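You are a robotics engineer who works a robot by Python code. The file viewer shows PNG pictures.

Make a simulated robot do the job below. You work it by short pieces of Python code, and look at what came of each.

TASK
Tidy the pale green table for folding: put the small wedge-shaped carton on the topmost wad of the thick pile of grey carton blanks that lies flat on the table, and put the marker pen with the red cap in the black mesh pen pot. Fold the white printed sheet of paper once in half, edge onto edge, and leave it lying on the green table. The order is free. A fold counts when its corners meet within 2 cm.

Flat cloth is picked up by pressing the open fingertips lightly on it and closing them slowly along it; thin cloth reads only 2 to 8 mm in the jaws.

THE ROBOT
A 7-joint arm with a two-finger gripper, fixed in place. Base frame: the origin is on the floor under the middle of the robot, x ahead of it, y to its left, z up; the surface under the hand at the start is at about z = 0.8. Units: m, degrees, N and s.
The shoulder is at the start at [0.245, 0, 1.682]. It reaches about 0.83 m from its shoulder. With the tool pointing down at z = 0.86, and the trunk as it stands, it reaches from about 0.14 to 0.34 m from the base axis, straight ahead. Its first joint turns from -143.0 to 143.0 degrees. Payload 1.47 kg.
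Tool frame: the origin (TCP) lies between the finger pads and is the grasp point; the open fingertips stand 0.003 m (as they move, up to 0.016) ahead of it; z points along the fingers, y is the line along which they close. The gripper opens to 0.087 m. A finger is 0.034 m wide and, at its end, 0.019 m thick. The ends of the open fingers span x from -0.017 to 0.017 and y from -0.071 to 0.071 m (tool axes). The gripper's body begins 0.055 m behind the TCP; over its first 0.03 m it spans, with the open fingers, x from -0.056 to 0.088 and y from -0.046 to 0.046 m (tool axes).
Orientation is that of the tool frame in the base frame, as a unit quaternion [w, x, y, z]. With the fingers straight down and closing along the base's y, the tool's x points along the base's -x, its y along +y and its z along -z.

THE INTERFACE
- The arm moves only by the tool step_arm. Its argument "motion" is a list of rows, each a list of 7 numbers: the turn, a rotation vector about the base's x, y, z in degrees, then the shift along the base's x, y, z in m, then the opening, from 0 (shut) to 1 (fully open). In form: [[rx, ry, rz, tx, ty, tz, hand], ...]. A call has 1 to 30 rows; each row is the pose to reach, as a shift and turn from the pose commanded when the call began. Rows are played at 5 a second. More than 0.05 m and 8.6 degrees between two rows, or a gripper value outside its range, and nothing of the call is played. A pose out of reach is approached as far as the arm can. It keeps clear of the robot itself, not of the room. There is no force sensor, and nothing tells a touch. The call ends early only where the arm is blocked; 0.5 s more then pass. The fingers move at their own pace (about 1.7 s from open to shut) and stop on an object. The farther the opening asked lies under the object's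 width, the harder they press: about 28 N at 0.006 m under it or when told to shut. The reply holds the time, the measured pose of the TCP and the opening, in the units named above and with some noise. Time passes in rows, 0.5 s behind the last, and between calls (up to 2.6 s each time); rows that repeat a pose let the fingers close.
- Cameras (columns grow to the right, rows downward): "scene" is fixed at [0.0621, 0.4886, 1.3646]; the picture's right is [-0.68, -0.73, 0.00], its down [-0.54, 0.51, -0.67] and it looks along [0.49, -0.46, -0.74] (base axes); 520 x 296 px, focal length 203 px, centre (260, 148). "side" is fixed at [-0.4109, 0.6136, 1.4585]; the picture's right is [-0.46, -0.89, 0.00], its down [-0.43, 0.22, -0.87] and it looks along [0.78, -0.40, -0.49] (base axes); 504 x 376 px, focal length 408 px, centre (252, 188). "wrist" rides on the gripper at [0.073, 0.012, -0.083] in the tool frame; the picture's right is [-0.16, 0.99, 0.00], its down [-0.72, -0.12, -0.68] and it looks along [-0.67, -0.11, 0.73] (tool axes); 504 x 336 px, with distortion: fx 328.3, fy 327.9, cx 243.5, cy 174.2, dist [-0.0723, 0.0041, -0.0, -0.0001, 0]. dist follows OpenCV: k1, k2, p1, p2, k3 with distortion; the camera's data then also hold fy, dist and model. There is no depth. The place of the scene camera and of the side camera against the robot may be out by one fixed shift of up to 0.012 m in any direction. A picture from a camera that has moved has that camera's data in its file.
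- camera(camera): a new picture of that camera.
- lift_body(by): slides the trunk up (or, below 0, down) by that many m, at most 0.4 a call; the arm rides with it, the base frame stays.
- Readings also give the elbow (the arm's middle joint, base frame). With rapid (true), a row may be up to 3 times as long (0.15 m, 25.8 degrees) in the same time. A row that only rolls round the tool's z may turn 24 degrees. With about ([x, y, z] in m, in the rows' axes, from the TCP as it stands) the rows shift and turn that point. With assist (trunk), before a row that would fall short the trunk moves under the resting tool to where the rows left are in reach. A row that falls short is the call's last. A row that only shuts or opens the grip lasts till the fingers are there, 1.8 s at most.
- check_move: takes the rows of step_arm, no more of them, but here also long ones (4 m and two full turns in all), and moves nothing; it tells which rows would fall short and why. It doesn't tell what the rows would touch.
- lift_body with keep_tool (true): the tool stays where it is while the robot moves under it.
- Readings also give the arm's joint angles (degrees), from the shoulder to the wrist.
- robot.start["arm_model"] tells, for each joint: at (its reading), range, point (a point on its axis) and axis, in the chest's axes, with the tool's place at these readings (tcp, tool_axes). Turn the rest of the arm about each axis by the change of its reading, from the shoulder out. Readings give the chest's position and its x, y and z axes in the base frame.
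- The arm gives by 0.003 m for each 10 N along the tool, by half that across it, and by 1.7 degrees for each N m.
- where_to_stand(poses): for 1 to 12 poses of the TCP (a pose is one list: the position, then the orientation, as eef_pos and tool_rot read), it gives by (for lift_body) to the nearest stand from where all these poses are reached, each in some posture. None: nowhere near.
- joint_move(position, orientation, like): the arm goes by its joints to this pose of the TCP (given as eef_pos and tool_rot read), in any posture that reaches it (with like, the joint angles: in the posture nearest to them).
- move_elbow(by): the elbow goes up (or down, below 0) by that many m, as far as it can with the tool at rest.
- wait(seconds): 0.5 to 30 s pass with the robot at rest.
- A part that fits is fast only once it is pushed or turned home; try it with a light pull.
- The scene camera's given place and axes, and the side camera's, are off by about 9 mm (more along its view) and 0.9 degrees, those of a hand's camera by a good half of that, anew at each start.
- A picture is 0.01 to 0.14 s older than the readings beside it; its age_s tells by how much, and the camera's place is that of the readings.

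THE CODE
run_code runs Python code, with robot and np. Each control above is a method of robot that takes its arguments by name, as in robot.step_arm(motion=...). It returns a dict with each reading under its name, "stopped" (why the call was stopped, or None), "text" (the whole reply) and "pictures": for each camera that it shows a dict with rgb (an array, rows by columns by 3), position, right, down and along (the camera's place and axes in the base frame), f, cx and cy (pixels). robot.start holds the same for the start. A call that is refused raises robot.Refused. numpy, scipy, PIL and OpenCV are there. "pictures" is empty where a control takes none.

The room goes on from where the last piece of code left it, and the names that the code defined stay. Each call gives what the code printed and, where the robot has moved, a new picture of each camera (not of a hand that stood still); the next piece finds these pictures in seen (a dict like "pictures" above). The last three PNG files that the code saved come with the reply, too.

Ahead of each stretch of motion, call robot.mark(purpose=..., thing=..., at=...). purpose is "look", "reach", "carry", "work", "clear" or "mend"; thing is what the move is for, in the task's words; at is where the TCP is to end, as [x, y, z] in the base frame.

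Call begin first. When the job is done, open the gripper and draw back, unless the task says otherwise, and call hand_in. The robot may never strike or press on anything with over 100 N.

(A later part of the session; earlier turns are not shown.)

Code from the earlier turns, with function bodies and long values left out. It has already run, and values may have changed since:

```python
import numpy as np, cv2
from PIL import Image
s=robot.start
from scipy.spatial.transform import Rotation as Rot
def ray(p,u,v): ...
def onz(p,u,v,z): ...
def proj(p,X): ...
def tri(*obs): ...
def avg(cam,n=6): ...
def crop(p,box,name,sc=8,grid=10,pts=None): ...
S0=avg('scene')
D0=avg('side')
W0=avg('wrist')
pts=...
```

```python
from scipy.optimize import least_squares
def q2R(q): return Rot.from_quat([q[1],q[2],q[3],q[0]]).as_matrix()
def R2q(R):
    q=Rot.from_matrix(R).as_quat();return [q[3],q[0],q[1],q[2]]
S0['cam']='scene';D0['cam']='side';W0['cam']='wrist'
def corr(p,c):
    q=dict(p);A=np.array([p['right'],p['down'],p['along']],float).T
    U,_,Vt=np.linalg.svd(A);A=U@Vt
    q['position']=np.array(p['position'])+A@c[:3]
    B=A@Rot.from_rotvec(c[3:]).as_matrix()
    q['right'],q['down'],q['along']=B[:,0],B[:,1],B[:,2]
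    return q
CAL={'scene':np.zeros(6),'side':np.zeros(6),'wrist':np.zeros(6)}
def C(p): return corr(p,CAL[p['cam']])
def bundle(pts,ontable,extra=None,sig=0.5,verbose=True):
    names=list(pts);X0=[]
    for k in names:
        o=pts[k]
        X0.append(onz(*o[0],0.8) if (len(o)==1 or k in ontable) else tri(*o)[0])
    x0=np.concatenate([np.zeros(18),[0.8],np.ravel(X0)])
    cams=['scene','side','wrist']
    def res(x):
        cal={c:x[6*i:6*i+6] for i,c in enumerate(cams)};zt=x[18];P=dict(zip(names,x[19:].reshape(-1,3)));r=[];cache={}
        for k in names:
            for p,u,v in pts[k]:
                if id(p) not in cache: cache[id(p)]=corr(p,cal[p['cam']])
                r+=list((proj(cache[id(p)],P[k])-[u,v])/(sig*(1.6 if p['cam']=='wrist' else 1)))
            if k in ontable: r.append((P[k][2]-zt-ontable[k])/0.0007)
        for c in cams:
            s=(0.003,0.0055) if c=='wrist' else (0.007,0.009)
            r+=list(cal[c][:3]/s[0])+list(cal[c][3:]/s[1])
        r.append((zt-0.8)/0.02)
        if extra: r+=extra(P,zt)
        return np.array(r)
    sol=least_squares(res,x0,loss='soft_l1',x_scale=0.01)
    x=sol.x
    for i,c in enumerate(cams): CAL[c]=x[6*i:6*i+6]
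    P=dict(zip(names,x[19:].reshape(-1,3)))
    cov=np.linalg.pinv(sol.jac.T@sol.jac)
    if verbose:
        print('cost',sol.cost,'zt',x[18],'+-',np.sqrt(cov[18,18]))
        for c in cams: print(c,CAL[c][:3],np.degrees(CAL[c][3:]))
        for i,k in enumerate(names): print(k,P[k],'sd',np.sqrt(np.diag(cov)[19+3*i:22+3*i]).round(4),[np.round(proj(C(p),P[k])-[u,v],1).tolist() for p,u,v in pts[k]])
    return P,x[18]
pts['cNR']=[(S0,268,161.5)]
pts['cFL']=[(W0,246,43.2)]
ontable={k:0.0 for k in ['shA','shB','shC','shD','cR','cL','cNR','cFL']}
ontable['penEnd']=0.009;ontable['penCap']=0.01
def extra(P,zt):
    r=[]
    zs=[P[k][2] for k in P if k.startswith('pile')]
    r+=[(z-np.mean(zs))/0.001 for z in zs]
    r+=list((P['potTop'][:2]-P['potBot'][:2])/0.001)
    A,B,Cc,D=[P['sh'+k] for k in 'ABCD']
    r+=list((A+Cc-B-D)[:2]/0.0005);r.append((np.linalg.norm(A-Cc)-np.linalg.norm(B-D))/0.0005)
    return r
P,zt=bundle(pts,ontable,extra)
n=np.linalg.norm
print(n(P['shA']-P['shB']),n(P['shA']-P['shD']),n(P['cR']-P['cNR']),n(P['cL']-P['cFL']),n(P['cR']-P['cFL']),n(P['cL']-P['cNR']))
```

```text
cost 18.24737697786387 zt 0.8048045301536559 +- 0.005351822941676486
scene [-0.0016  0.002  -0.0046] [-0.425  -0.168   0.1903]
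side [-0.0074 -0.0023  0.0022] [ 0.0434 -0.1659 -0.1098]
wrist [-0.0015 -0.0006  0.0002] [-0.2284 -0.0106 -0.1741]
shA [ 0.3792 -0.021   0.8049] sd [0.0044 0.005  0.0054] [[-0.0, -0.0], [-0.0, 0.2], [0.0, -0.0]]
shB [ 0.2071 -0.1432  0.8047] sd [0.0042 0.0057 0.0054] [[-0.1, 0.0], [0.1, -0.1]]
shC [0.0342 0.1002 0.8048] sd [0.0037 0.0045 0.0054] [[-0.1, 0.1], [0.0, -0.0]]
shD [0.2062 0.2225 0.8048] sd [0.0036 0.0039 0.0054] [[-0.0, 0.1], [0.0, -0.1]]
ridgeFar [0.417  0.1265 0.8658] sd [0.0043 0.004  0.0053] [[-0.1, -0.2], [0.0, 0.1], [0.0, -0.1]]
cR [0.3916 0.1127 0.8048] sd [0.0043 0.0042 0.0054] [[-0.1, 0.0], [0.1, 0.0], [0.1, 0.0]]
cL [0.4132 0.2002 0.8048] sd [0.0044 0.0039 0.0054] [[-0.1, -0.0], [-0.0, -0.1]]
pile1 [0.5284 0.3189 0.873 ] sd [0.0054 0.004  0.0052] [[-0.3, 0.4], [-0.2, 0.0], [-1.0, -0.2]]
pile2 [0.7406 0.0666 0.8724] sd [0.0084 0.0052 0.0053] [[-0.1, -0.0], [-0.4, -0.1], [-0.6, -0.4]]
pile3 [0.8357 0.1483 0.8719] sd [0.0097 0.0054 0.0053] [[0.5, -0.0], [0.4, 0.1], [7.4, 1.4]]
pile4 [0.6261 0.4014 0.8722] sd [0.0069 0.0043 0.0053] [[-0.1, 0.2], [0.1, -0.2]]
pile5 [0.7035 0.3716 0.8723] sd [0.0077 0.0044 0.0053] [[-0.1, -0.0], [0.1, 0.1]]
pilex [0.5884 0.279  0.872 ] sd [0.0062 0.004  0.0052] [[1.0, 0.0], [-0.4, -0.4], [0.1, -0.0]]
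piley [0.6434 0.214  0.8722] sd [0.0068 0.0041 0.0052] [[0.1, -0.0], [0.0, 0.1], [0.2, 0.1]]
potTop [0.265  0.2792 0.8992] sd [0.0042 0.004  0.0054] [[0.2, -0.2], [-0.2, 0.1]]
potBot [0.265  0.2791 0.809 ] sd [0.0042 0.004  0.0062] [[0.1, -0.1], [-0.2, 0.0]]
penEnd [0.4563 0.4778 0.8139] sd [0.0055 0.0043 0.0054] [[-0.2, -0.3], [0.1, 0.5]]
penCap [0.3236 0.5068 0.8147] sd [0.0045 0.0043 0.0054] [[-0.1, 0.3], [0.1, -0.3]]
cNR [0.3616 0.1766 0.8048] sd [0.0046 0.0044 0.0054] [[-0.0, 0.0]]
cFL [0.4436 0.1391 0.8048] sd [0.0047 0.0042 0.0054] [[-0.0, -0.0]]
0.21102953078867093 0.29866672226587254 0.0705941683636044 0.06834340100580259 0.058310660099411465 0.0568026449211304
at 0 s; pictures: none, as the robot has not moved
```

```python
pts['pile3']=pts['pile3'][:2]
extra0=extra
def extra(P,zt):
    A,B,Cc,D=[P['sh'+k] for k in 'ABCD']
    return extra0(P,zt)+[(n(A-B)-0.21)/0.001,(n(A-D)-0.297)/0.001]
P,zt=bundle(pts,ontable,extra)
R0=q2R([0,0,1,0])
def Rz(a): return Rot.from_euler('z',a,degrees=True).as_matrix()
def Ry(a): return Rot.from_euler('y',a,degrees=True).as_matrix()
def Rx(a): return Rot.from_euler('x',a,degrees=True).as_matrix()
def TR(yaw,pitch=0,roll=0): return Rz(yaw)@Ry(pitch)@Rx(roll)@R0   # pitch>0: fingers point to the (yawed) -x
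def pose(p,R): return list(map(float,p))+list(map(float,R2q(R)))
print(TR(0,30)[:,2])
tests={'carton':pose([0.402,0.157,0.83],TR(-64)),'pile':pose([0.64,0.27,0.897],TR(-64)),'pileUp':pose([0.64,0.27,0.97],TR(-64)),
'pen':pose([0.43,0.484,0.83],TR(-12,30)),'pot':pose([0.265,0.279,0.94],TR(-12,-45)),'potUp':pose([0.265,0.279,1.04],TR(-12,-45)),'pot2':pose([0.265,0.279,0.94],TR(60,-45)),
'shAB':pose([0.29,-0.08,0.82],TR(35)),'shCD':pose([0.12,0.16,0.82],TR(35))}
for k,v in tests.items():
    print(k,robot.where_to_stand(poses=[v])['text'])
print(robot.where_to_stand(poses=list(tests.values()))['text'])
```

```text
cost 7.16761904208908 zt 0.8066969002758672 +- 0.0038448569464958416
scene [ 0.0002  0.002  -0.0047] [-0.4583 -0.255   0.1537]
side [-0.0049 -0.0026  0.0037] [ 0.0308 -0.2799 -0.1248]
wrist [-0.0009 -0.0006  0.0002] [-0.0387 -0.0743 -0.0612]
shA [ 0.3771 -0.0191  0.8068] sd [0.0035 0.0038 0.0039] [[0.0, 0.0], [-0.0, 0.3], [0.0, 0.0]]
shB [ 0.2061 -0.141   0.8066] sd [0.0038 0.0038 0.0039] [[-0.1, 0.0], [0.1, -0.1]]
shC [0.0337 0.1008 0.8067] sd [0.0034 0.0038 0.0039] [[-0.1, 0.1], [-0.0, -0.0]]
shD [0.2047 0.2228 0.8066] sd [0.0034 0.0036 0.0039] [[0.0, 0.1], [0.0, -0.1]]
ridgeFar [0.4152 0.1274 0.8672] sd [0.0035 0.0035 0.0042] [[-0.1, -0.2], [0.0, 0.1], [0.0, -0.1]]
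cR [0.3898 0.1138 0.8067] sd [0.0035 0.0036 0.0039] [[-0.1, 0.0], [0.1, -0.0], [0.1, -0.0]]
cL [0.4114 0.2009 0.8067] sd [0.0036 0.0036 0.0039] [[-0.1, -0.1], [-0.0, -0.1]]
pile1 [0.5267 0.3189 0.874 ] sd [0.0042 0.0038 0.0041] [[-0.3, 0.3], [-0.2, 0.0], [-0.8, -0.2]]
pile2 [0.7373 0.0678 0.8735] sd [0.0062 0.0044 0.0043] [[0.0, 0.1], [-0.2, 0.0], [-0.2, -0.0]]
pile3 [0.834  0.1511 0.8734] sd [0.0072 0.0048 0.0043] [[0.1, -0.1], [-0.1, 0.0]]
pile4 [0.6239 0.4015 0.8734] sd [0.0054 0.0041 0.0043] [[-0.1, 0.2], [0.1, -0.2]]
pile5 [0.7011 0.372  0.8735] sd [0.0059 0.0042 0.0043] [[-0.1, -0.0], [0.1, 0.1]]
pilex [0.5863 0.2789 0.873 ] sd [0.0047 0.0038 0.0042] [[1.1, -0.0], [-0.2, -0.4], [0.3, 0.0]]
piley [0.641  0.2144 0.8733] sd [0.0051 0.0039 0.0042] [[0.2, -0.0], [0.2, 0.1], [0.5, 0.3]]
potTop [0.2634 0.2793 0.9006] sd [0.0039 0.0037 0.0045] [[0.2, -0.2], [-0.2, 0.1]]
potBot [0.2634 0.2792 0.8107] sd [0.0039 0.0038 0.0049] [[0.2, -0.1], [-0.2, 0.0]]
penEnd [0.4538 0.4776 0.8158] sd [0.0046 0.0039 0.0039] [[-0.2, -0.3], [0.1, 0.4]]
penCap [0.3214 0.5062 0.8166] sd [0.0041 0.0037 0.0039] [[-0.1, 0.3], [0.1, -0.3]]
cNR [0.3597 0.1773 0.8067] sd [0.004  0.0041 0.0039] [[0.0, -0.0]]
cFL [0.4415 0.1399 0.8067] sd [0.0037 0.0037 0.0039] [[0.0, 0.0]]
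[-0.5    0.    -0.866]
carton by: -0.2
pile by: -0.4
pileUp by: -0.4
pen by: None
pot by: -0.3
potUp by: -0.2
pot2 by: -0.2
shAB by: -0.2
shCD by: -0.2
by: None
at 0 s; pictures: scene, wrist, side
```

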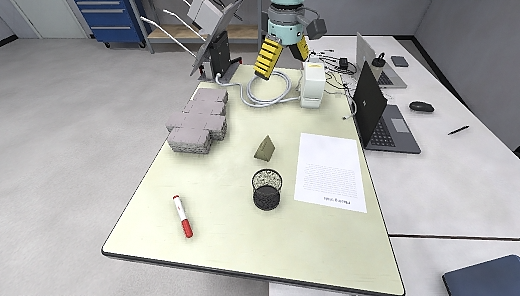

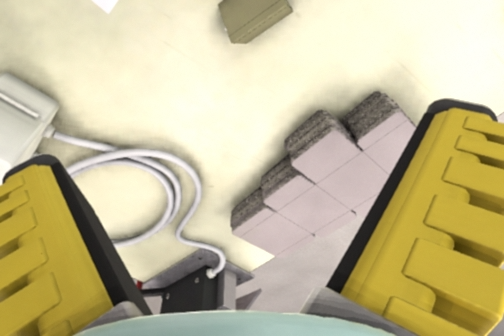

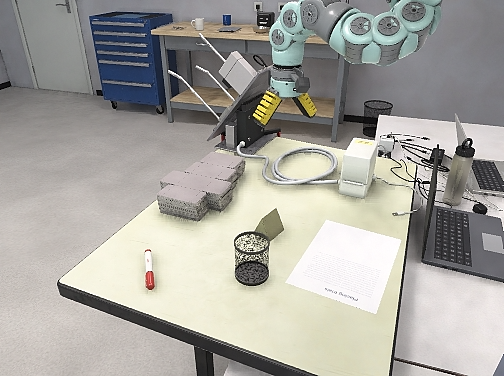

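```python
for yaw in (-12,168):
  for pit in (-45,-30,-15,0,15,30):
    for x,y in ((0.43,0.483),(0.35,0.50)):
        print(yaw,pit,x,robot.where_to_stand(poses=[pose([x,y,0.83],TR(yaw,pit))])['text'],end=' | ')
    print()
AM=s['arm_model']
ax=np.array(AM['axis']);pt=np.array(AM['point']);q0=np.array(AM['at']);rng=np.array(AM['range'])
print(n(ax,axis=1))
def fk(q,chest_z=1.5966):
    R=np.eye(3);t=np.zeros(3);js=[]
    for i in range(7):
        js.append(R@pt[i]+t)
        Ri=Rot.from_rotvec(ax[i]*np.radians(q[i]-q0[i])).as_matrix()
        t=R@(pt[i]-Ri@pt[i])+t;R=R@Ri
    c=np.array([0.0006,-0.0004,chest_z])
    return R@np.array(AM['tcp'])+t+c,R@np.array(AM['tool_axes']).T,np.array(js)+c
print(fk(np.zeros(7)))
print(fk(q0))
```

```text
-12 -45 0.43 by: None | -12 -45 0.35 by: None | 
-12 -30 0.43 by: None | -12 -30 0.35 by: None | 
-12 -15 0.43 by: None | -12 -15 0.35 by: None | 
-12 0 0.43 by: None | -12 0 0.35 by: None | 
-12 15 0.43 by: None | -12 15 0.35 by: None | 
-12 30 0.43 by: None | -12 30 0.35 by: None | 
168 -45 0.43 by: None | 168 -45 0.35 by: None | 
168 -30 0.43 by: None | 168 -30 0.35 by: None | 
168 -15 0.43 by: None | 168 -15 0.35 by: None | 
168 0 0.43 by: None | 168 0 0.35 by: None | 
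168 15 0.43 by: None | 168 15 0.35 by: None | 
168 30 0.43 by: None | 168 30 0.35 by: None | 
[1. 3. 2. 4. 1. 3. 1.]
(array([0.2758, 0.0176, 1.004 ]), array([[-1.    ,  0.0002, -0.0001],
       [ 0.0002,  1.    ,  0.0001],
       [ 0.0001,  0.0001, -1.    ]]), array([[ 0.2456, -0.0004,  1.6816],
       [ 0.2336, -0.0004,  1.5035],
       [ 0.2336,  0.0175,  1.4131],
       [ 0.3506,  0.0175,  1.3293],
       [ 0.3505,  0.0175,  1.2823],
       [ 0.2757,  0.0176,  1.1864],
       [ 0.2757,  0.0176,  1.1264]]))
(array([0.3585, 0.1518, 1.1382]), array([[-1.    ,  0.0005, -0.0004],
       [ 0.0005,  1.    , -0.0001],
       [ 0.0004, -0.0001, -1.    ]]), array([[ 0.2456, -0.0004,  1.6816],
       [ 0.2398, -0.0109,  1.5035],
       [ 0.2131, -0.0223,  1.416 ],
       [ 0.2089,  0.092 ,  1.3287],
       [ 0.2485,  0.1079,  1.3484],
       [ 0.3585,  0.1518,  1.3206],
       [ 0.3585,  0.1518,  1.2606]]))
at 0 s; pictures: scene, wrist, side
```

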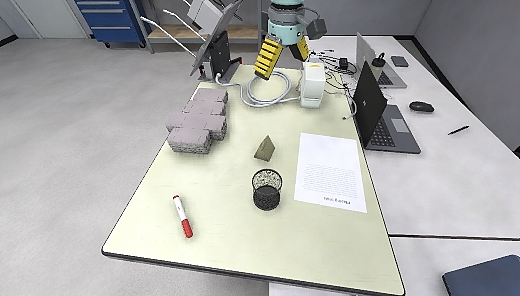

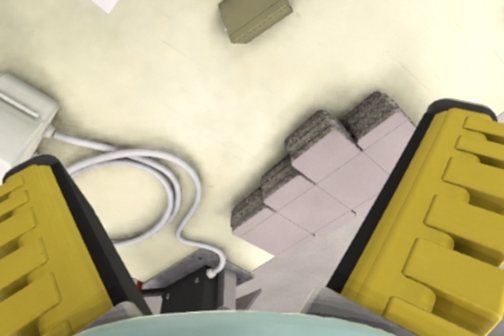

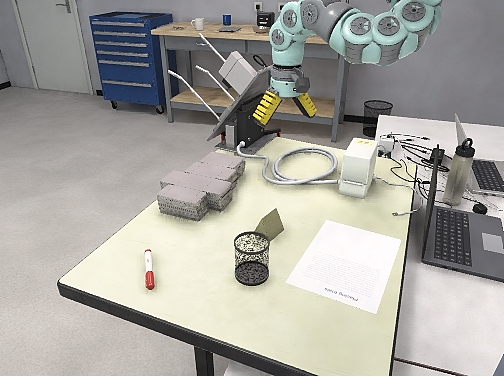

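```python
CMD={'p':np.array([0.358,0.1525,1.138]),'R':R0.copy(),'g':1.0}
def row(p,R,g,base=None):
    b=base or CMD
    return list(map(float,Rot.from_matrix(R@b['R'].T).as_rotvec(degrees=True)))+list(map(float,np.array(p)-b['p']))+[float(g)]
for nm,p,R in [('pen',[0.43,0.483,0.83],TR(-12)),('pen30',[0.43,0.483,0.83],TR(-12,30)),('penmid',[0.39,0.491,0.83],TR(-12)),('penroll',[0.39,0.491,0.83],TR(-12,0,20)),('carton',[0.40,0.157,0.83],TR(-64))]:
    r=robot.check_move(motion=[row(p,R,1)]);print(nm,r['text']);print()
print(r.keys())
```

```text
pen would fall short: row 1 (row 1: the arm is stretched; short by 0.23 m and 6.0 degrees; no clear posture reaches the last pose from here; with assist the robot looks for a place from which the rows are in reach)

pen30 would fall short: row 1 (row 1: the arm can't take that pose from this posture; short by 0.247 m and 17.0 degrees; no clear posture reaches the last pose from here; with assist the robot looks for a place from which the rows are in reach)

penmid would fall short: row 1 (row 1: the arm is stretched; short by 0.228 m and 6.0 degrees; no clear posture reaches the last pose from here; with assist the robot looks for a place from which the rows are in reach)

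penroll would fall short: row 1 (row 1: the arm is stretched; short by 0.205 m and 10.0 degrees; the last pose is in reach with the trunk moved by -0.3 m; with assist the robot looks for a place from which the rows are in reach)

carton would fall short: row 1 (row 1: the arm is stretched; short by 0.067 m and 14.0 degrees; the last pose is in reach with the trunk moved by -0.15 m; with assist the robot looks for a place from which the rows are in reach)

dict_keys(['stopped', 'text', 'would fall short', 'pictures'])
at 0 s; pictures: scene, wrist, side
```

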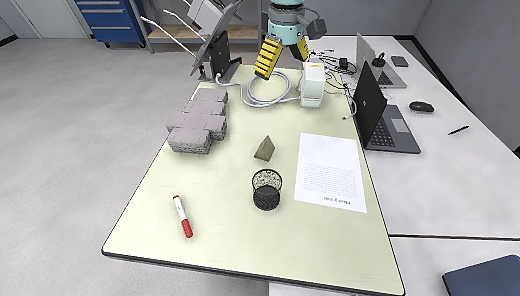

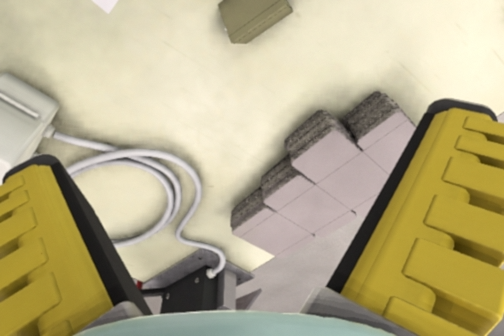

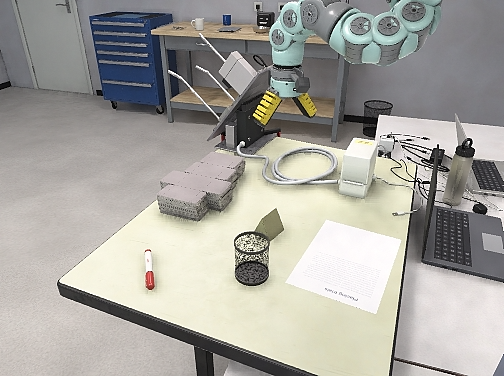

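```python
import time
t=time.time()
for x,y in ((0.425,0.484),(0.385,0.4925),(0.35,0.50)):
  for pit in (-30,-15,0,15,30):
    out=[]
    for roll in (0,5,10,15,20,25,30):
        r=robot.where_to_stand(poses=[pose([x,y,0.83+0.15],TR(-12,pit,roll))])
        out.append(r.get('by'))
    print(x,pit,out)
print(time.time()-t)
```

```text
0.425 -30 [None, -0.4, -0.4, -0.4, -0.3, -0.3, -0.3]
0.425 -15 [None, -0.4, -0.4, -0.3, -0.3, -0.3, -0.3]
0.425 0 [None, -0.4, -0.4, -0.3, -0.3, -0.3, -0.3]
0.425 15 [None, -0.4, -0.4, -0.4, -0.3, -0.3, -0.3]
0.425 30 [None, None, -0.4, -0.4, -0.4, -0.4, -0.3]
0.385 -30 [None, -0.4, -0.4, -0.4, -0.3, -0.3, -0.3]
0.385 -15 [None, -0.4, -0.4, -0.3, -0.3, -0.3, -0.3]
0.385 0 [None, -0.4, -0.4, -0.3, -0.3, -0.3, -0.3]
0.385 15 [None, -0.4, -0.4, -0.4, -0.3, -0.3, -0.3]
0.385 30 [None, None, -0.4, -0.4, -0.4, -0.3, -0.3]
0.35 -30 [None, -0.4, -0.4, -0.4, -0.3, -0.3, -0.3]
0.35 -15 [None, -0.4, -0.4, -0.3, -0.3, -0.3, -0.3]
0.35 0 [None, -0.4, -0.4, -0.3, -0.3, -0.3, -0.3]
0.35 15 [None, -0.4, -0.4, -0.3, -0.3, -0.3, -0.3]
0.35 30 [None, -0.4, -0.4, -0.4, -0.3, -0.3, -0.3]
20.651687145233154
at 0 s; pictures: scene, wrist, side
```

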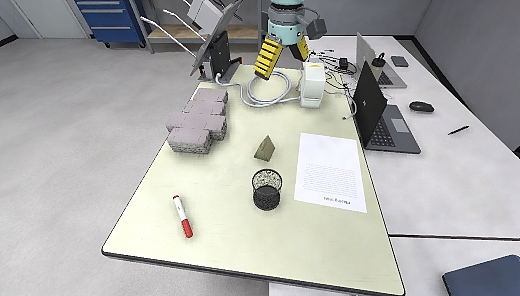

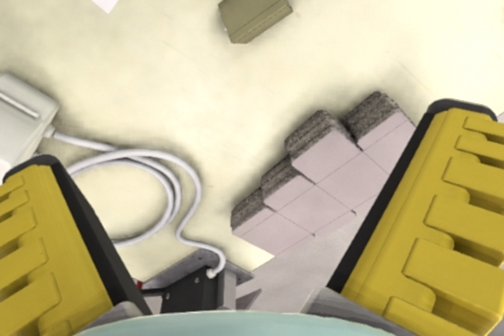

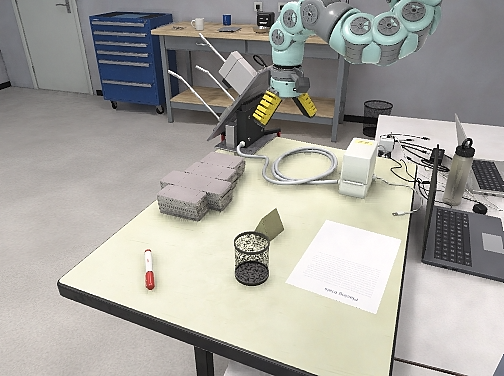

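```python
def fk2(q,cz=1.5966,full=False):
    L=0.047
    seq=[(0,[0,0,-1],0.085)]+[(1,[0,-1,0],L)]*3+[(2,[-1,0,0],L)]*2+[(3,[0,-1,0],L)]*4+[(4,[0,0,-1],0.048)]+[(5,[0,-1,0],L)]*2+[(5,[0,-1,0],0.06),(6,[0,0,-1],0.1224)]
    R=np.eye(3);p=np.array([0.2456,-0.0004,cz+0.085]);ps=[p];axs=[]
    for j,a,l in seq:
        a=np.array(a,float)*SG[j];axs.append((j,R@a,p))
        R=R@Rot.from_rotvec(a*np.radians(q[j])).as_matrix();p=p+R@[0,0,-l];ps.append(p)
    return (p,R@R0,np.array(ps),axs)
SG=[1,1,1,1,1,1,1]
p,R,ps,axs=fk2(q0);print(p,R);
for j in range(7): print([ (a,pp-[0.0006,-0.0004,1.5966]) for jj,a,pp in axs if jj==j][-1],ax[j]/n(ax[j]),pt[j])
```

```text
[0.3584 0.1518 1.138 ] [[-1.      0.0005 -0.0004]
 [ 0.0005  1.     -0.    ]
 [ 0.0004 -0.     -1.    ]]
(array([ 0.,  0., -1.]), array([0.245, 0.   , 0.085])) [ 0.  0. -1.] [0.245 0.    0.085]
(array([ 0.8757, -0.4828,  0.    ]), array([ 0.2392, -0.0105, -0.0931])) [ 0.8757 -0.4829  0.    ] [ 0.2392 -0.0105 -0.0931]
(array([-0.4671, -0.8472,  0.2533]), array([ 0.2125, -0.0219, -0.1807])) [-0.4671 -0.8471  0.2534] [ 0.2125 -0.0219 -0.1806]
(array([ 0.5369, -0.4993, -0.68  ]), array([ 0.2083,  0.0925, -0.2681])) [ 0.5368 -0.4994 -0.68  ] [ 0.2083  0.0924 -0.2679]
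(array([0.8434, 0.3366, 0.4188]), array([ 0.2479,  0.1083, -0.2484])) [0.8435 0.3367 0.4185] [ 0.2479  0.1083 -0.2482]
(array([ 0.3707, -0.9287, -0.0001]), array([ 0.3579,  0.1522, -0.2762])) [ 0.3708 -0.9287 -0.0001] [ 0.3579  0.1522 -0.276 ]
(array([-0.0004, -0.    , -1.    ]), array([ 0.3578,  0.1522, -0.3362])) [-0.0004 -0.0001 -1.    ] [ 0.3579  0.1522 -0.336 ]
at 0 s; pictures: none, as the robot has not moved
```

```python
def rod(a,t):
    K=np.array([[0,-a[2],a[1]],[a[2],0,-a[0]],[-a[1],a[0],0]]);return np.eye(3)+np.sin(t)*K+(1-np.cos(t))*K@K
L_=0.047
SEQ=[(0,[0,0,-1],0.085)]+[(1,[0,-1,0],L_)]*3+[(2,[-1,0,0],L_)]*2+[(3,[0,-1,0],L_)]*4+[(4,[0,0,-1],0.048)]+[(5,[0,-1,0],L_)]*2+[(5,[0,-1,0],0.06),(6,[0,0,-1],0.1224)]
SEQ=[(j,np.array(a,float),l) for j,a,l in SEQ]
def fkJ(q,cz):
    R=np.eye(3);p=np.array([0.2456,-0.0004,cz+0.085]);ps=[p];A=[]
    for j,a,l in SEQ:
        A.append(R@a);R=R@rod(a,np.radians(q[j]));p=p-R[:,2]*l;ps.append(p)
    ps=np.array(ps);A=np.array(A);V=np.cross(A,p-ps[:-1]);J=np.zeros((6,7))
    for i,(j,a,l) in enumerate(SEQ): J[:3,j]+=V[i];J[3:,j]+=A[i]
    return p,R@R0,ps,J
MULT=np.array([1,3,2,4,1,3,1.])
def ik(p,R,cz,qi,it=60,center=0.0):
    q=np.array(qi,float)
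    for _ in range(it):
        pp,RR,ps,J=fkJ(q,cz)
        e=np.concatenate([p-pp,0.2*Rot.from_matrix(R@RR.T).as_rotvec()]);J=J.copy();J[3:]*=0.2;J=J/MULT
        if n(e)<1e-4: break
        if n(e)>0.05: e=e*0.05/n(e)
        free=np.ones(7,bool)
        for k in range(3):
            Jf=J*free;dq=np.degrees(Jf.T@np.linalg.solve(Jf@Jf.T+1e-4*np.eye(6),e))/MULT
            bad=((q<=rng[:,0]+1e-6)&(dq<0))|((q>=rng[:,1]-1e-6)&(dq>0))
            if not bad.any(): break
            free&=~bad
        q=np.clip(q+dq,rng[:,0],rng[:,1])
    pp,RR,ps,J=fkJ(q,cz)
    return q,n(p-pp)+0.2*n(Rot.from_matrix(R@RR.T).as_rotvec()),ps
rs=np.random.default_rng(0)
def ikall(p,R,cz,N=12):
    out=[]
    for i in range(N):
        qi=rs.uniform(rng[:,0]*0.7,rng[:,1]*0.7)
        q,e,ps=ik(np.array(p),R,cz,qi)
        if e<1e-3: out.append((q,ps))
    return out
def margin(q): return np.min(np.minimum(q-rng[:,0],rng[:,1]-q)*MULT)
T={'carton':([0.402,0.157,0.83],TR(-64)),'pile':([0.62,0.28,0.897],TR(-64)),'pen0':([0.42,0.485,0.83],TR(-12,0,5)),'pen25':([0.42,0.485,0.83],TR(-12,25,15)),'pot':([0.263,0.279,0.94],TR(60,-55))}
for k,(p,R) in T.items():
    for by in (-0.2,-0.25,-0.3,-0.35,-0.4,-0.45,-0.5):
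        o=ikall(p,R,1.5966+by,8)
        if o:
            q,ps=max(o,key=lambda a:margin(a[0]));print(k,by,len(o),q.round(0),'m',margin(q).round(0),'minz',ps[:12,2].min().round(3))
```

```text
carton -0.2 6 [-68.  -4.  19.  24.  38. -28. 137.] m 33.0 minz 1.08
carton -0.25 1 [-29.  -4. -25.  28. -49. -31.  75.] m 21.0 minz 1.07
carton -0.3 2 [-44.  -3. -23.  33. -49. -37.  77.] m 6.0 minz 1.029
carton -0.35 6 [-50.   0. -35.  36. -79. -35.  63.] m 1.0 minz 1.035
pile -0.3 5 [-14.  22. -15.   6. -12. -31. 106.] m 25.0 minz 1.139
pile -0.35 7 [-67.  22.  21.   8.  16. -34.  95.] m 14.0 minz 1.111
pile -0.4 5 [ -3.  24. -24.   9. -15. -37. 108.] m 5.0 minz 1.079
pile -0.45 4 [  2.  28. -27.   7.  -5. -38. 113.] m 4.0 minz 1.068
pile -0.5 6 [-77.  33.  26.   4.  -9. -37.  86.] m 5.0 minz 1.039
pen0 -0.45 2 [-81.  26.   8.   5.   4. -32.  79.] m 22.0 minz 1.046
pen0 -0.5 3 [-54.  28. -11.   6.  -2. -35.  87.] m 13.0 minz 1.014
pen25 -0.4 5 [-57.  23.  -0.   5.  28. -28.  71.] m 33.0 minz 1.044
pen25 -0.45 5 [-37.  24. -14.   6.  20. -30.  80.] m 28.0 minz 1.023
pen25 -0.5 6 [-81.  25.  17.   8.  39. -35.  75.] m 12.0 minz 0.984
pot -0.25 1 [-126.  -11.   26.   35.  -13.  -35.   94.] m 7.0 minz 1.072
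at 0 s; pictures: none, as the robot has not moved
```

```python
LOG=[]
def upd(r,quiet=False):
    global ST
    ST=r;LOG.append({k:v for k,v in r.items() if k not in('pictures','text')})
    if not quiet:
        R=q2R(r['tool_rot'])
        print('t',r['time_s'],'pos',r['eef_pos'],'cmd',CMD['p'].round(4),'dR',Rot.from_matrix(R@CMD['R'].T).as_rotvec(degrees=True).round(1),'grip',r['grip_width'],'q',r['joint angles'],'chest',r['chest position'][2],'stopped',r['stopped'])
        if r['stopped']: print(r['text'])
    return r
def lift(by,keep=False):
    r=robot.lift_body(by=by,keep_tool=True) if keep else robot.lift_body(by=by)
    if not keep: CMD['p']=CMD['p']+[0,0,by]
    return upd(r)
def shot(cam,nn=4):
    p=avg(cam,nn);p['cam']=cam;return p
def big(p,name,sc=3):
    im=Image.fromarray(p['rgb']);im.resize((im.width*sc,im.height*sc),Image.BICUBIC).save(name)
robot.mark(purpose='reach',thing='small wedge-shaped carton',at=[0.4006,0.158,0.832])
r=lift(-0.2);print(r['text'])
W1=shot('wrist');D1=shot('side');S1=shot('scene')
crop(W1,(170,0,400,200),'a.png',5)
big(D1,'b.png');big(S1,'c.png')
```

```text
t 3.6 pos [0.3574, 0.152, 0.9376] cmd [0.358  0.1525 0.938 ] dR [0. 0. 0.] grip 0.0867 q [-61.3, -4.9, -22.3, 36.3, -48.4, -38.3, 21.9] chest 1.3973 stopped None
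time_s: 3.6
eef_pos: [0.3574, 0.152, 0.9376]
tool_rot: [0.0, 0.0, 1.0, 0.0]
grip_width: 0.0867
joint angles: [-61.3, -4.9, -22.3, 36.3, -48.4, -38.3, 21.9]
elbow: [0.2088, 0.0922, 1.1295]
trunk travel left (down, up): [-0.772, 0.468]
chest position: [0.0002, 0.0001, 1.3973]
chest axes: [[1.0, 0.0, 0.0], [0.0, 1.0, 0.0], [0.0, 0.0, 1.0]]
at 4 s; pictures: scene, wrist, side, a.png, b.png, c.png
```

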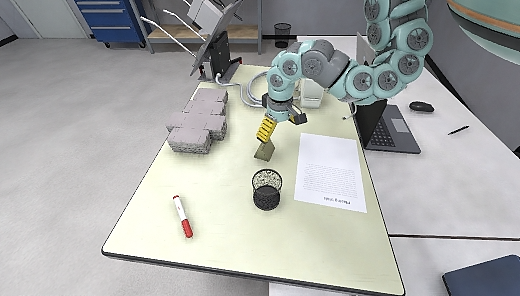

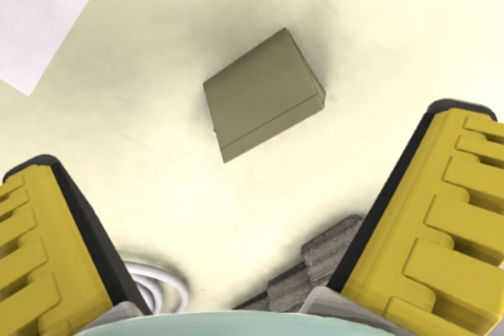

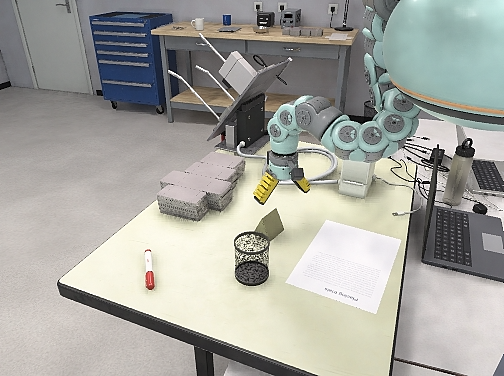

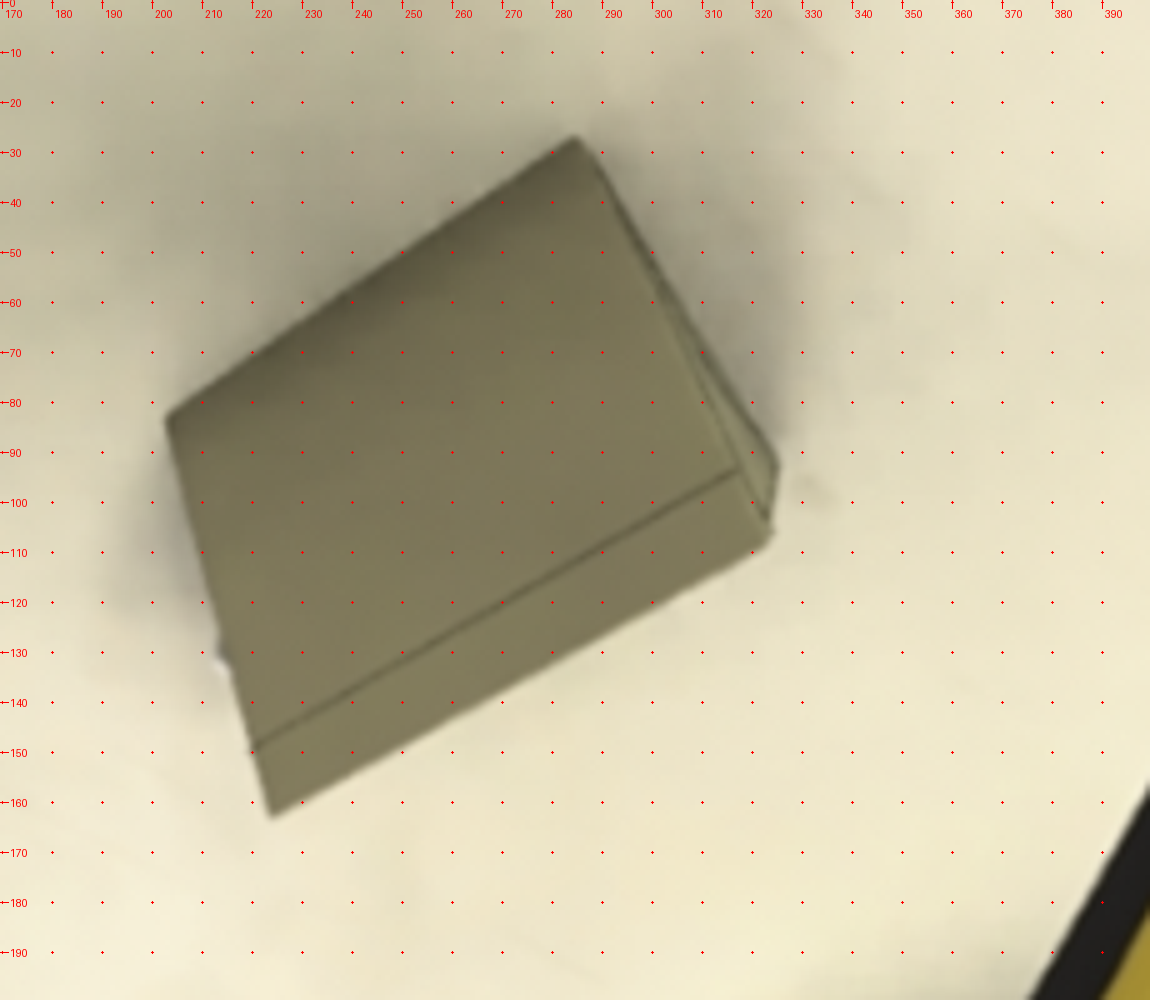

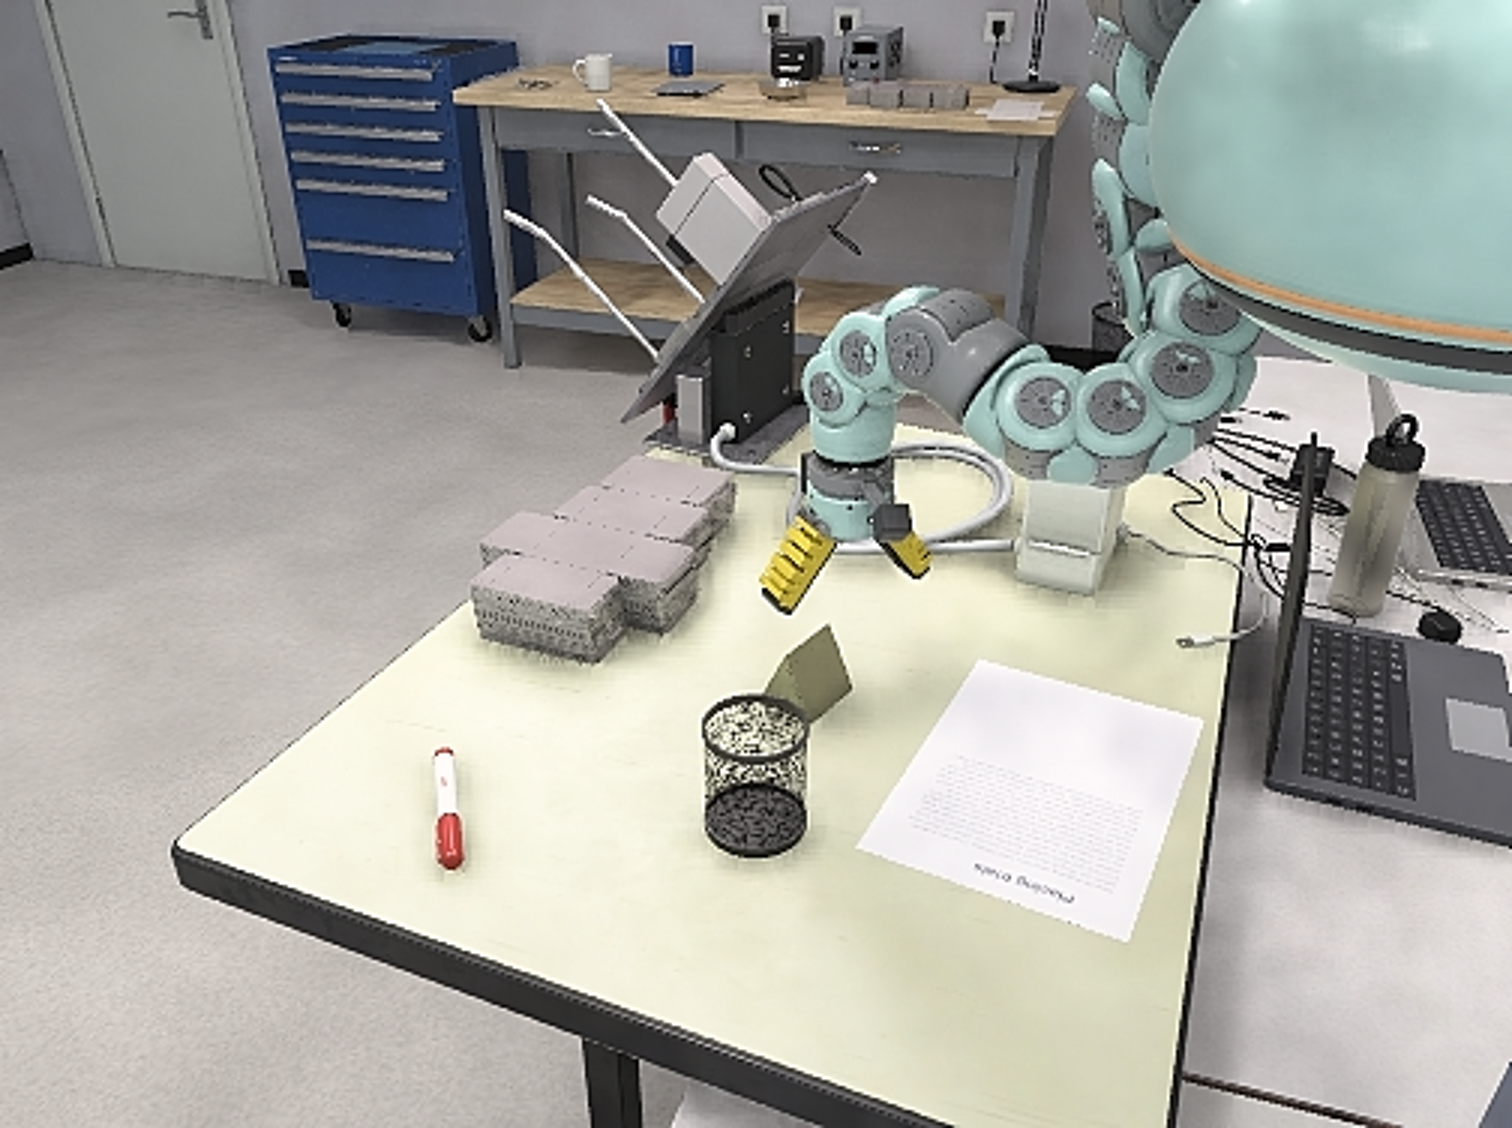

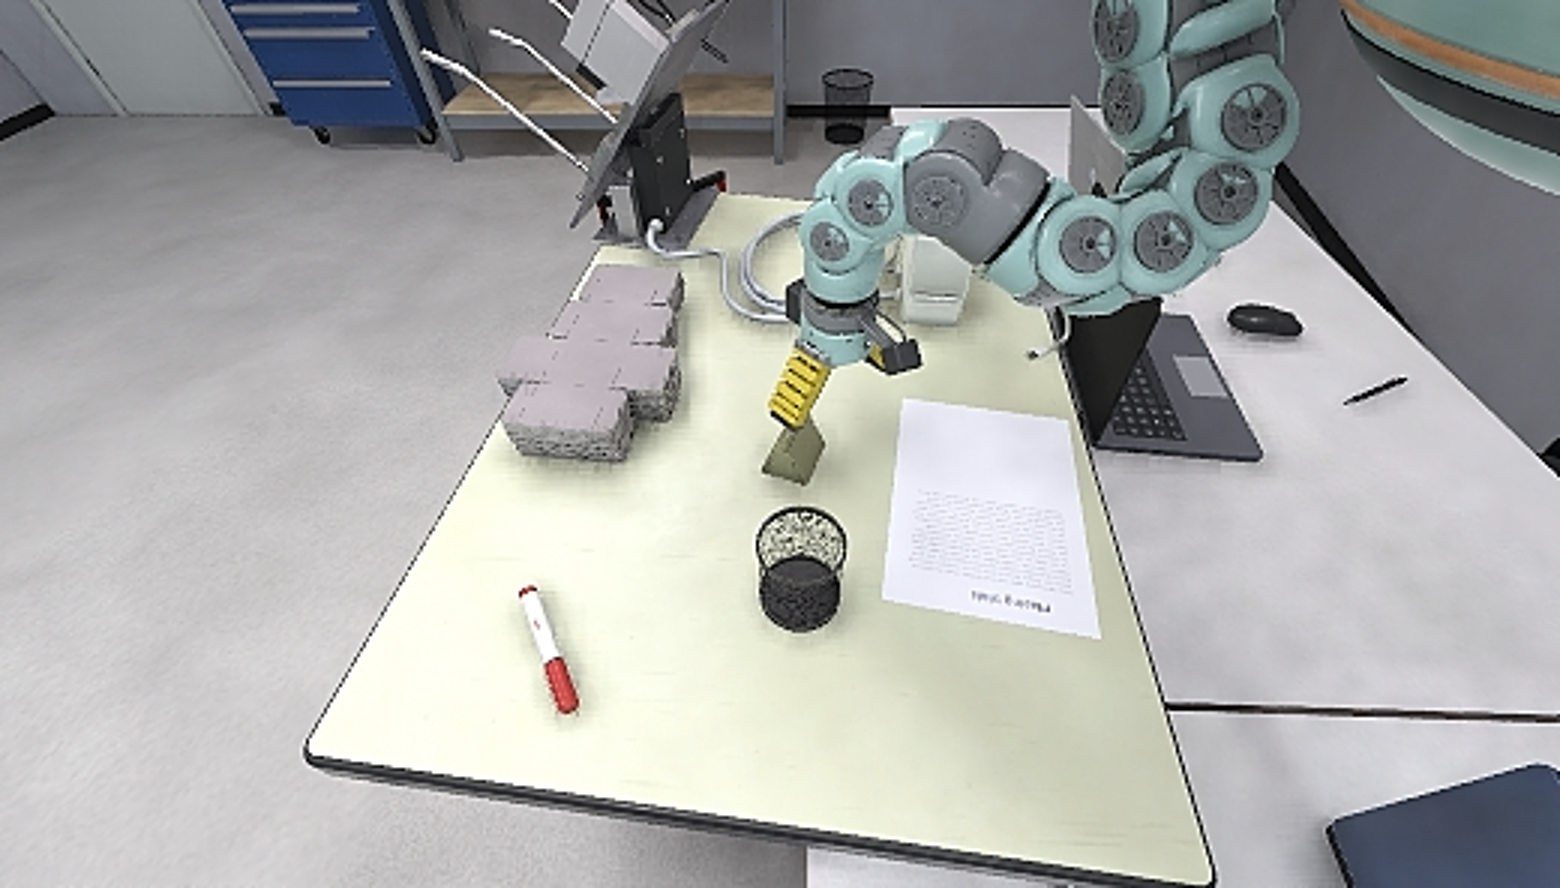

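```python
import matplotlib
```

```text
Traceback (most recent call last):
  File "code15", line 2, in <module>
    import matplotlib
ModuleNotFoundError: No module named 'matplotlib'
at 4 s; pictures: none, as the robot has not moved
```

```python
pts['cR'].append((W1,202.5,82.5));pts['cNR'].append((W1,284.7,26.3));pts['cL'].append((W1,325.5,91.5));pts['ridgeFar'].append((W1,223.7,163.3))
pts['ridgeNear']=[(W1,324,107.5),(D0,261.3,218.3)]
crop(W1,(0,60,80,120),'a.png',10)
crop(S0,(345,50,430,160),'b.png',10)
crop(D0,(410,100,504,290),'c.png',6)
for nm,p,L in (('side',D1,[(384,45),(390,78),(410,103),(440,120),(470,128),(503,130)]),('scene',S1,[(447,3),(452,20),(465,38),(490,54),(519,65)])):
    for u,v in L:
        o,d=ray(C(p),u,v);t=-(o[:2]@d[:2])/(d[:2]@d[:2]);print(nm,u,v,[(round(n((o+d*k)[:2]),3),round((o+d*k)[2]-1.3973,3)) for k in (t-0.1,t,t+0.1)])
```

```text
side 384 45 [(np.float64(0.188), np.float64(-0.041)), (np.float64(0.161), np.float64(-0.058)), (np.float64(0.188), np.float64(-0.074))]
side 390 78 [(np.float64(0.173), np.float64(-0.087)), (np.float64(0.143), np.float64(-0.11)), (np.float64(0.173), np.float64(-0.133))]
side 410 103 [(np.float64(0.142), np.float64(-0.123)), (np.float64(0.104), np.float64(-0.151)), (np.float64(0.142), np.float64(-0.179))]
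side 440 120 [(np.float64(0.108), np.float64(-0.145)), (np.float64(0.052), np.float64(-0.176)), (np.float64(0.108), np.float64(-0.206))]
side 470 128 [(np.float64(0.095), np.float64(-0.151)), (np.float64(0.004), np.float64(-0.182)), (np.float64(0.095), np.float64(-0.214))]
side 503 130 [(np.float64(0.104), np.float64(-0.145)), (np.float64(0.043), np.float64(-0.176)), (np.float64(0.104), np.float64(-0.207))]
scene 447 3 [(np.float64(0.17), np.float64(-0.1)), (np.float64(0.139), np.float64(-0.118)), (np.float64(0.17), np.float64(-0.136))]
scene 452 20 [(np.float64(0.155), np.float64(-0.117)), (np.float64(0.121), np.float64(-0.139)), (np.float64(0.155), np.float64(-0.161))]
scene 465 38 [(np.float64(0.132), np.float64(-0.135)), (np.float64(0.091), np.float64(-0.16)), (np.float64(0.132), np.float64(-0.186))]
scene 490 54 [(np.float64(0.108), np.float64(-0.147)), (np.float64(0.049), np.float64(-0.175)), (np.float64(0.108), np.float64(-0.203))]
scene 519 65 [(np.float64(0.096), np.float64(-0.151)), (np.float64(0.01), np.float64(-0.179)), (np.float64(0.096), np.float64(-0.208))]
at 4 s; pictures: a.png, b.png, c.png
```

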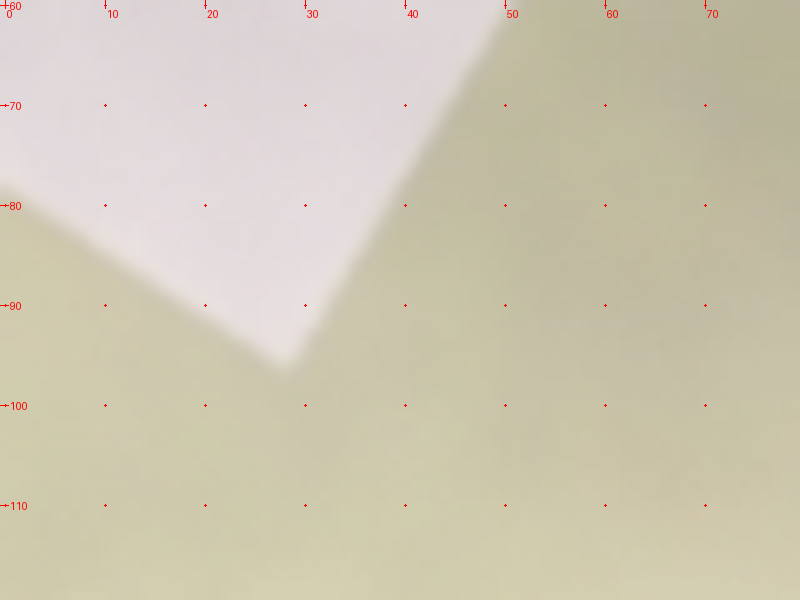

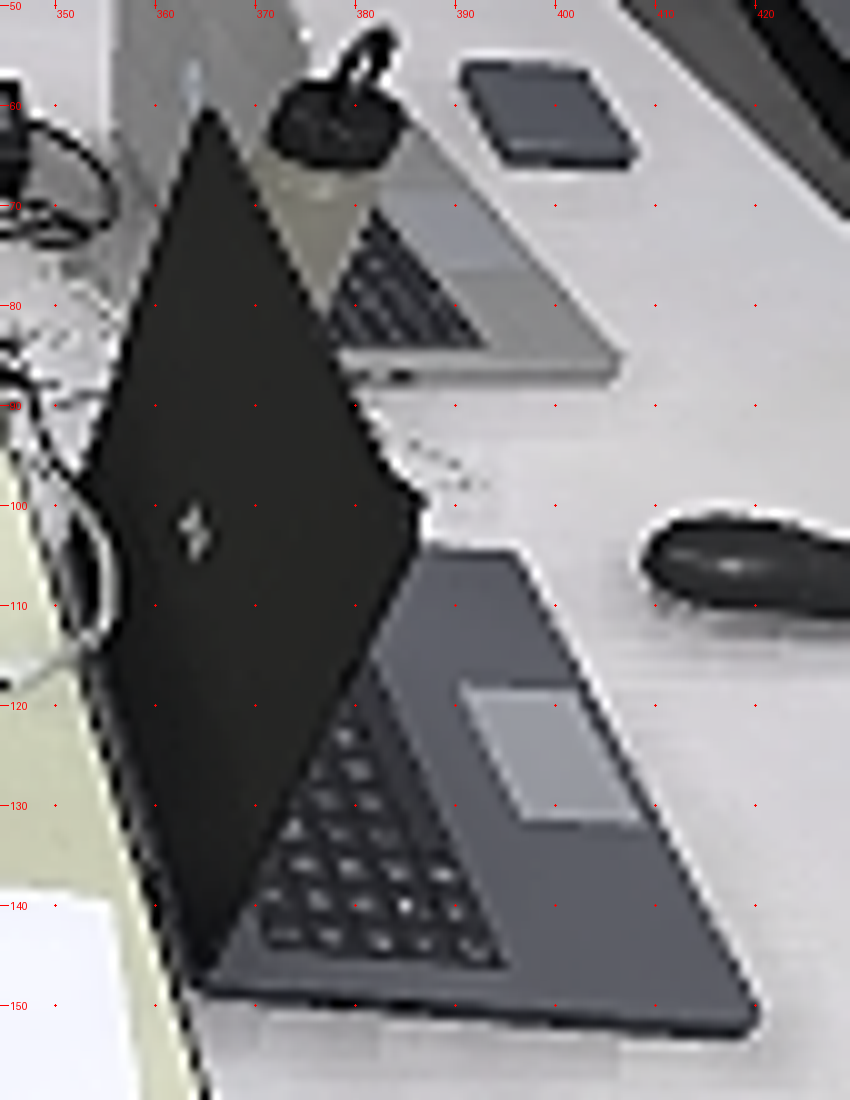

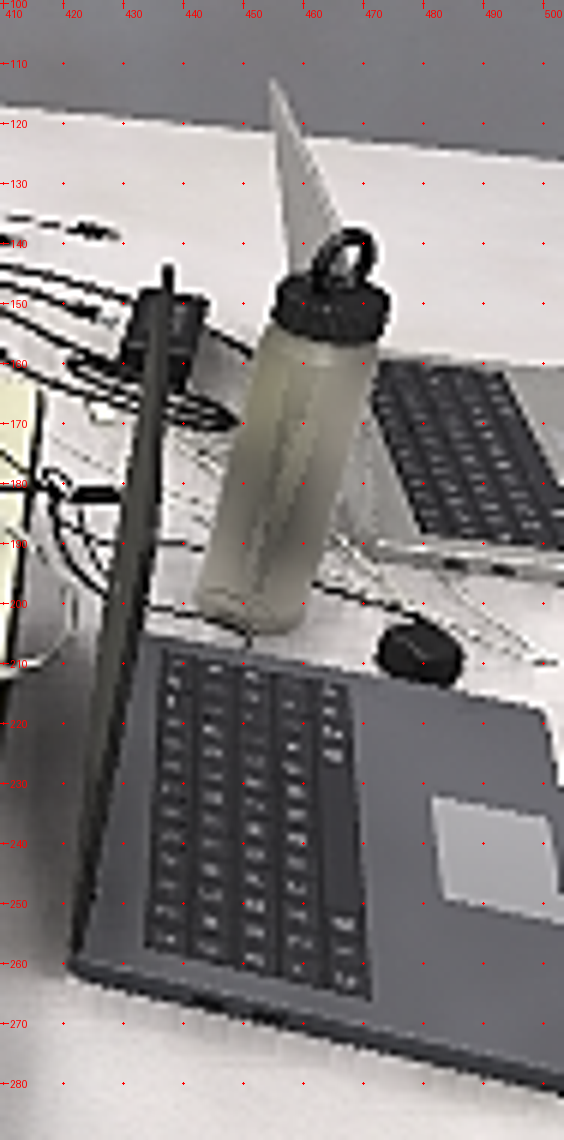

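```python
pts['shA'].append((W1,28.3,97.0))
P,zt=bundle(pts,ontable,extra)
print('lid far top',tri((C(S0),365.3,60),(C(D0),437.3,143.5)))
print('lid near top',tri((C(S0),386.5,103),(C(D0),435.5,180)))
print('lap near corner',tri((C(S0),363.5,148.5),(C(D0),421,261.5)))
print('lap far corner',tri((C(S0),396,104.5),(C(D0),500,217.5)))
for u,v in [(353,120),(364,156),(379,205),(403,290)]: print('edge',onz(C(S0),u-1,v,zt))
print('near edge',onz(C(S0),103,250,zt),onz(C(S0),400,293,zt))
```

```text
cost 9.675801499304251 zt 0.8050980603452469 +- 0.0031306669891233833
scene [-0.0005  0.0027 -0.0053] [-0.5128 -0.3821  0.2011]
side [-0.0058 -0.0017  0.0027] [ 0.0257 -0.3622 -0.075 ]
wrist [-0.0013 -0.0004  0.0002] [-0.009   0.2023  0.1888]
shA [ 0.3781 -0.0168  0.8052] sd [0.0032 0.0035 0.0031] [[-0.0, 0.1], [-0.1, 0.3], [0.4, 0.4], [-0.4, -0.3]]
shB [ 0.207 -0.139  0.805] sd [0.0035 0.0035 0.0032] [[-0.1, 0.0], [0.1, -0.2]]
shC [0.0343 0.1027 0.8051] sd [0.003  0.0035 0.0032] [[-0.1, 0.0], [-0.0, -0.1]]
shD [0.2055 0.225  0.8051] sd [0.0031 0.0033 0.0032] [[-0.0, 0.1], [0.1, -0.0]]
ridgeFar [0.4161 0.1294 0.8663] sd [0.0033 0.0033 0.0033] [[-0.1, -0.3], [0.1, 0.0], [0.2, 0.1], [-0.0, -0.1]]
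cR [0.3904 0.1164 0.8051] sd [0.0031 0.0033 0.0032] [[-0.1, 0.2], [0.1, 0.1], [0.4, -0.1], [-0.2, 0.2]]
cL [0.4118 0.2036 0.8051] sd [0.0032 0.0033 0.0032] [[-0.1, 0.1], [0.2, -0.6], [-0.2, 0.4]]
pile1 [0.5285 0.3214 0.8728] sd [0.004  0.0037 0.0038] [[-0.4, 0.3], [-0.2, -0.0], [-1.2, -0.3]]
pile2 [0.7392 0.0696 0.8721] sd [0.0058 0.0045 0.004 ] [[0.1, 0.0], [-0.1, 0.0], [-0.1, 0.0]]
pile3 [0.8362 0.1533 0.8721] sd [0.0069 0.005  0.004 ] [[0.0, -0.0], [-0.0, 0.0]]
pile4 [0.6259 0.4041 0.872 ] sd [0.0052 0.004  0.004 ] [[-0.1, 0.2], [0.1, -0.2]]
pile5 [0.7034 0.3745 0.8721] sd [0.0057 0.0042 0.004 ] [[-0.1, -0.0], [0.1, 0.1]]
pilex [0.5884 0.2814 0.8717] sd [0.0044 0.0038 0.0039] [[0.9, -0.0], [-0.3, -0.4], [0.2, -0.1]]
piley [0.6431 0.2165 0.8719] sd [0.0048 0.0039 0.0039] [[0.2, -0.1], [0.2, 0.1], [0.4, 0.2]]
potTop [0.2641 0.2816 0.8996] sd [0.0037 0.0035 0.004 ] [[0.2, -0.2], [-0.2, 0.1]]
potBot [0.2641 0.2815 0.8095] sd [0.0037 0.0035 0.0044] [[0.2, -0.1], [-0.1, 0.0]]
penEnd [0.4555 0.4802 0.8142] sd [0.0043 0.0036 0.0032] [[-0.2, -0.3], [0.1, 0.5]]
penCap [0.3227 0.5089 0.815 ] sd [0.0038 0.0034 0.0032] [[-0.1, 0.2], [0.1, -0.2]]
cNR [0.3603 0.1779 0.805 ] sd [0.003  0.0032 0.0032] [[0.4, -0.1], [0.2, 0.1]]
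cFL [0.4425 0.1422 0.8051] sd [0.0034 0.0036 0.0032] [[0.0, 0.0]]
ridgeNear [0.385  0.1911 0.8669] sd [0.0033 0.0032 0.0035] [[-0.0, -0.0], [-0.1, -0.1]]
lid far top (array([ 0.386 , -0.43  ,  0.9589]), [np.float64(0.0004313297805019053), np.float64(0.00043132978050205485)])
lid near top (array([ 0.18  , -0.1773,  0.9794]), [np.float64(0.009348099370842128), np.float64(0.00934809937084216)])
lap near corner (array([ 0.1782, -0.2031,  0.7271]), [np.float64(0.00037011790842452077), np.float64(0.00037011790842440454)])
lap far corner (array([ 0.2125, -0.5821,  0.7402]), [np.float64(0.0007978961578598541), np.float64(0.0007978961578600447)])
edge [ 0.2766 -0.2315  0.8051]
edge [ 0.1469 -0.0845  0.8051]
edge [0.0228 0.0561 0.8051]
edge [-0.1116  0.2153  0.8051]
near edge [0.4459 0.69   0.8051] [-0.1108  0.2243  0.8051]
at 4 s; pictures: none, as the robot has not moved
```

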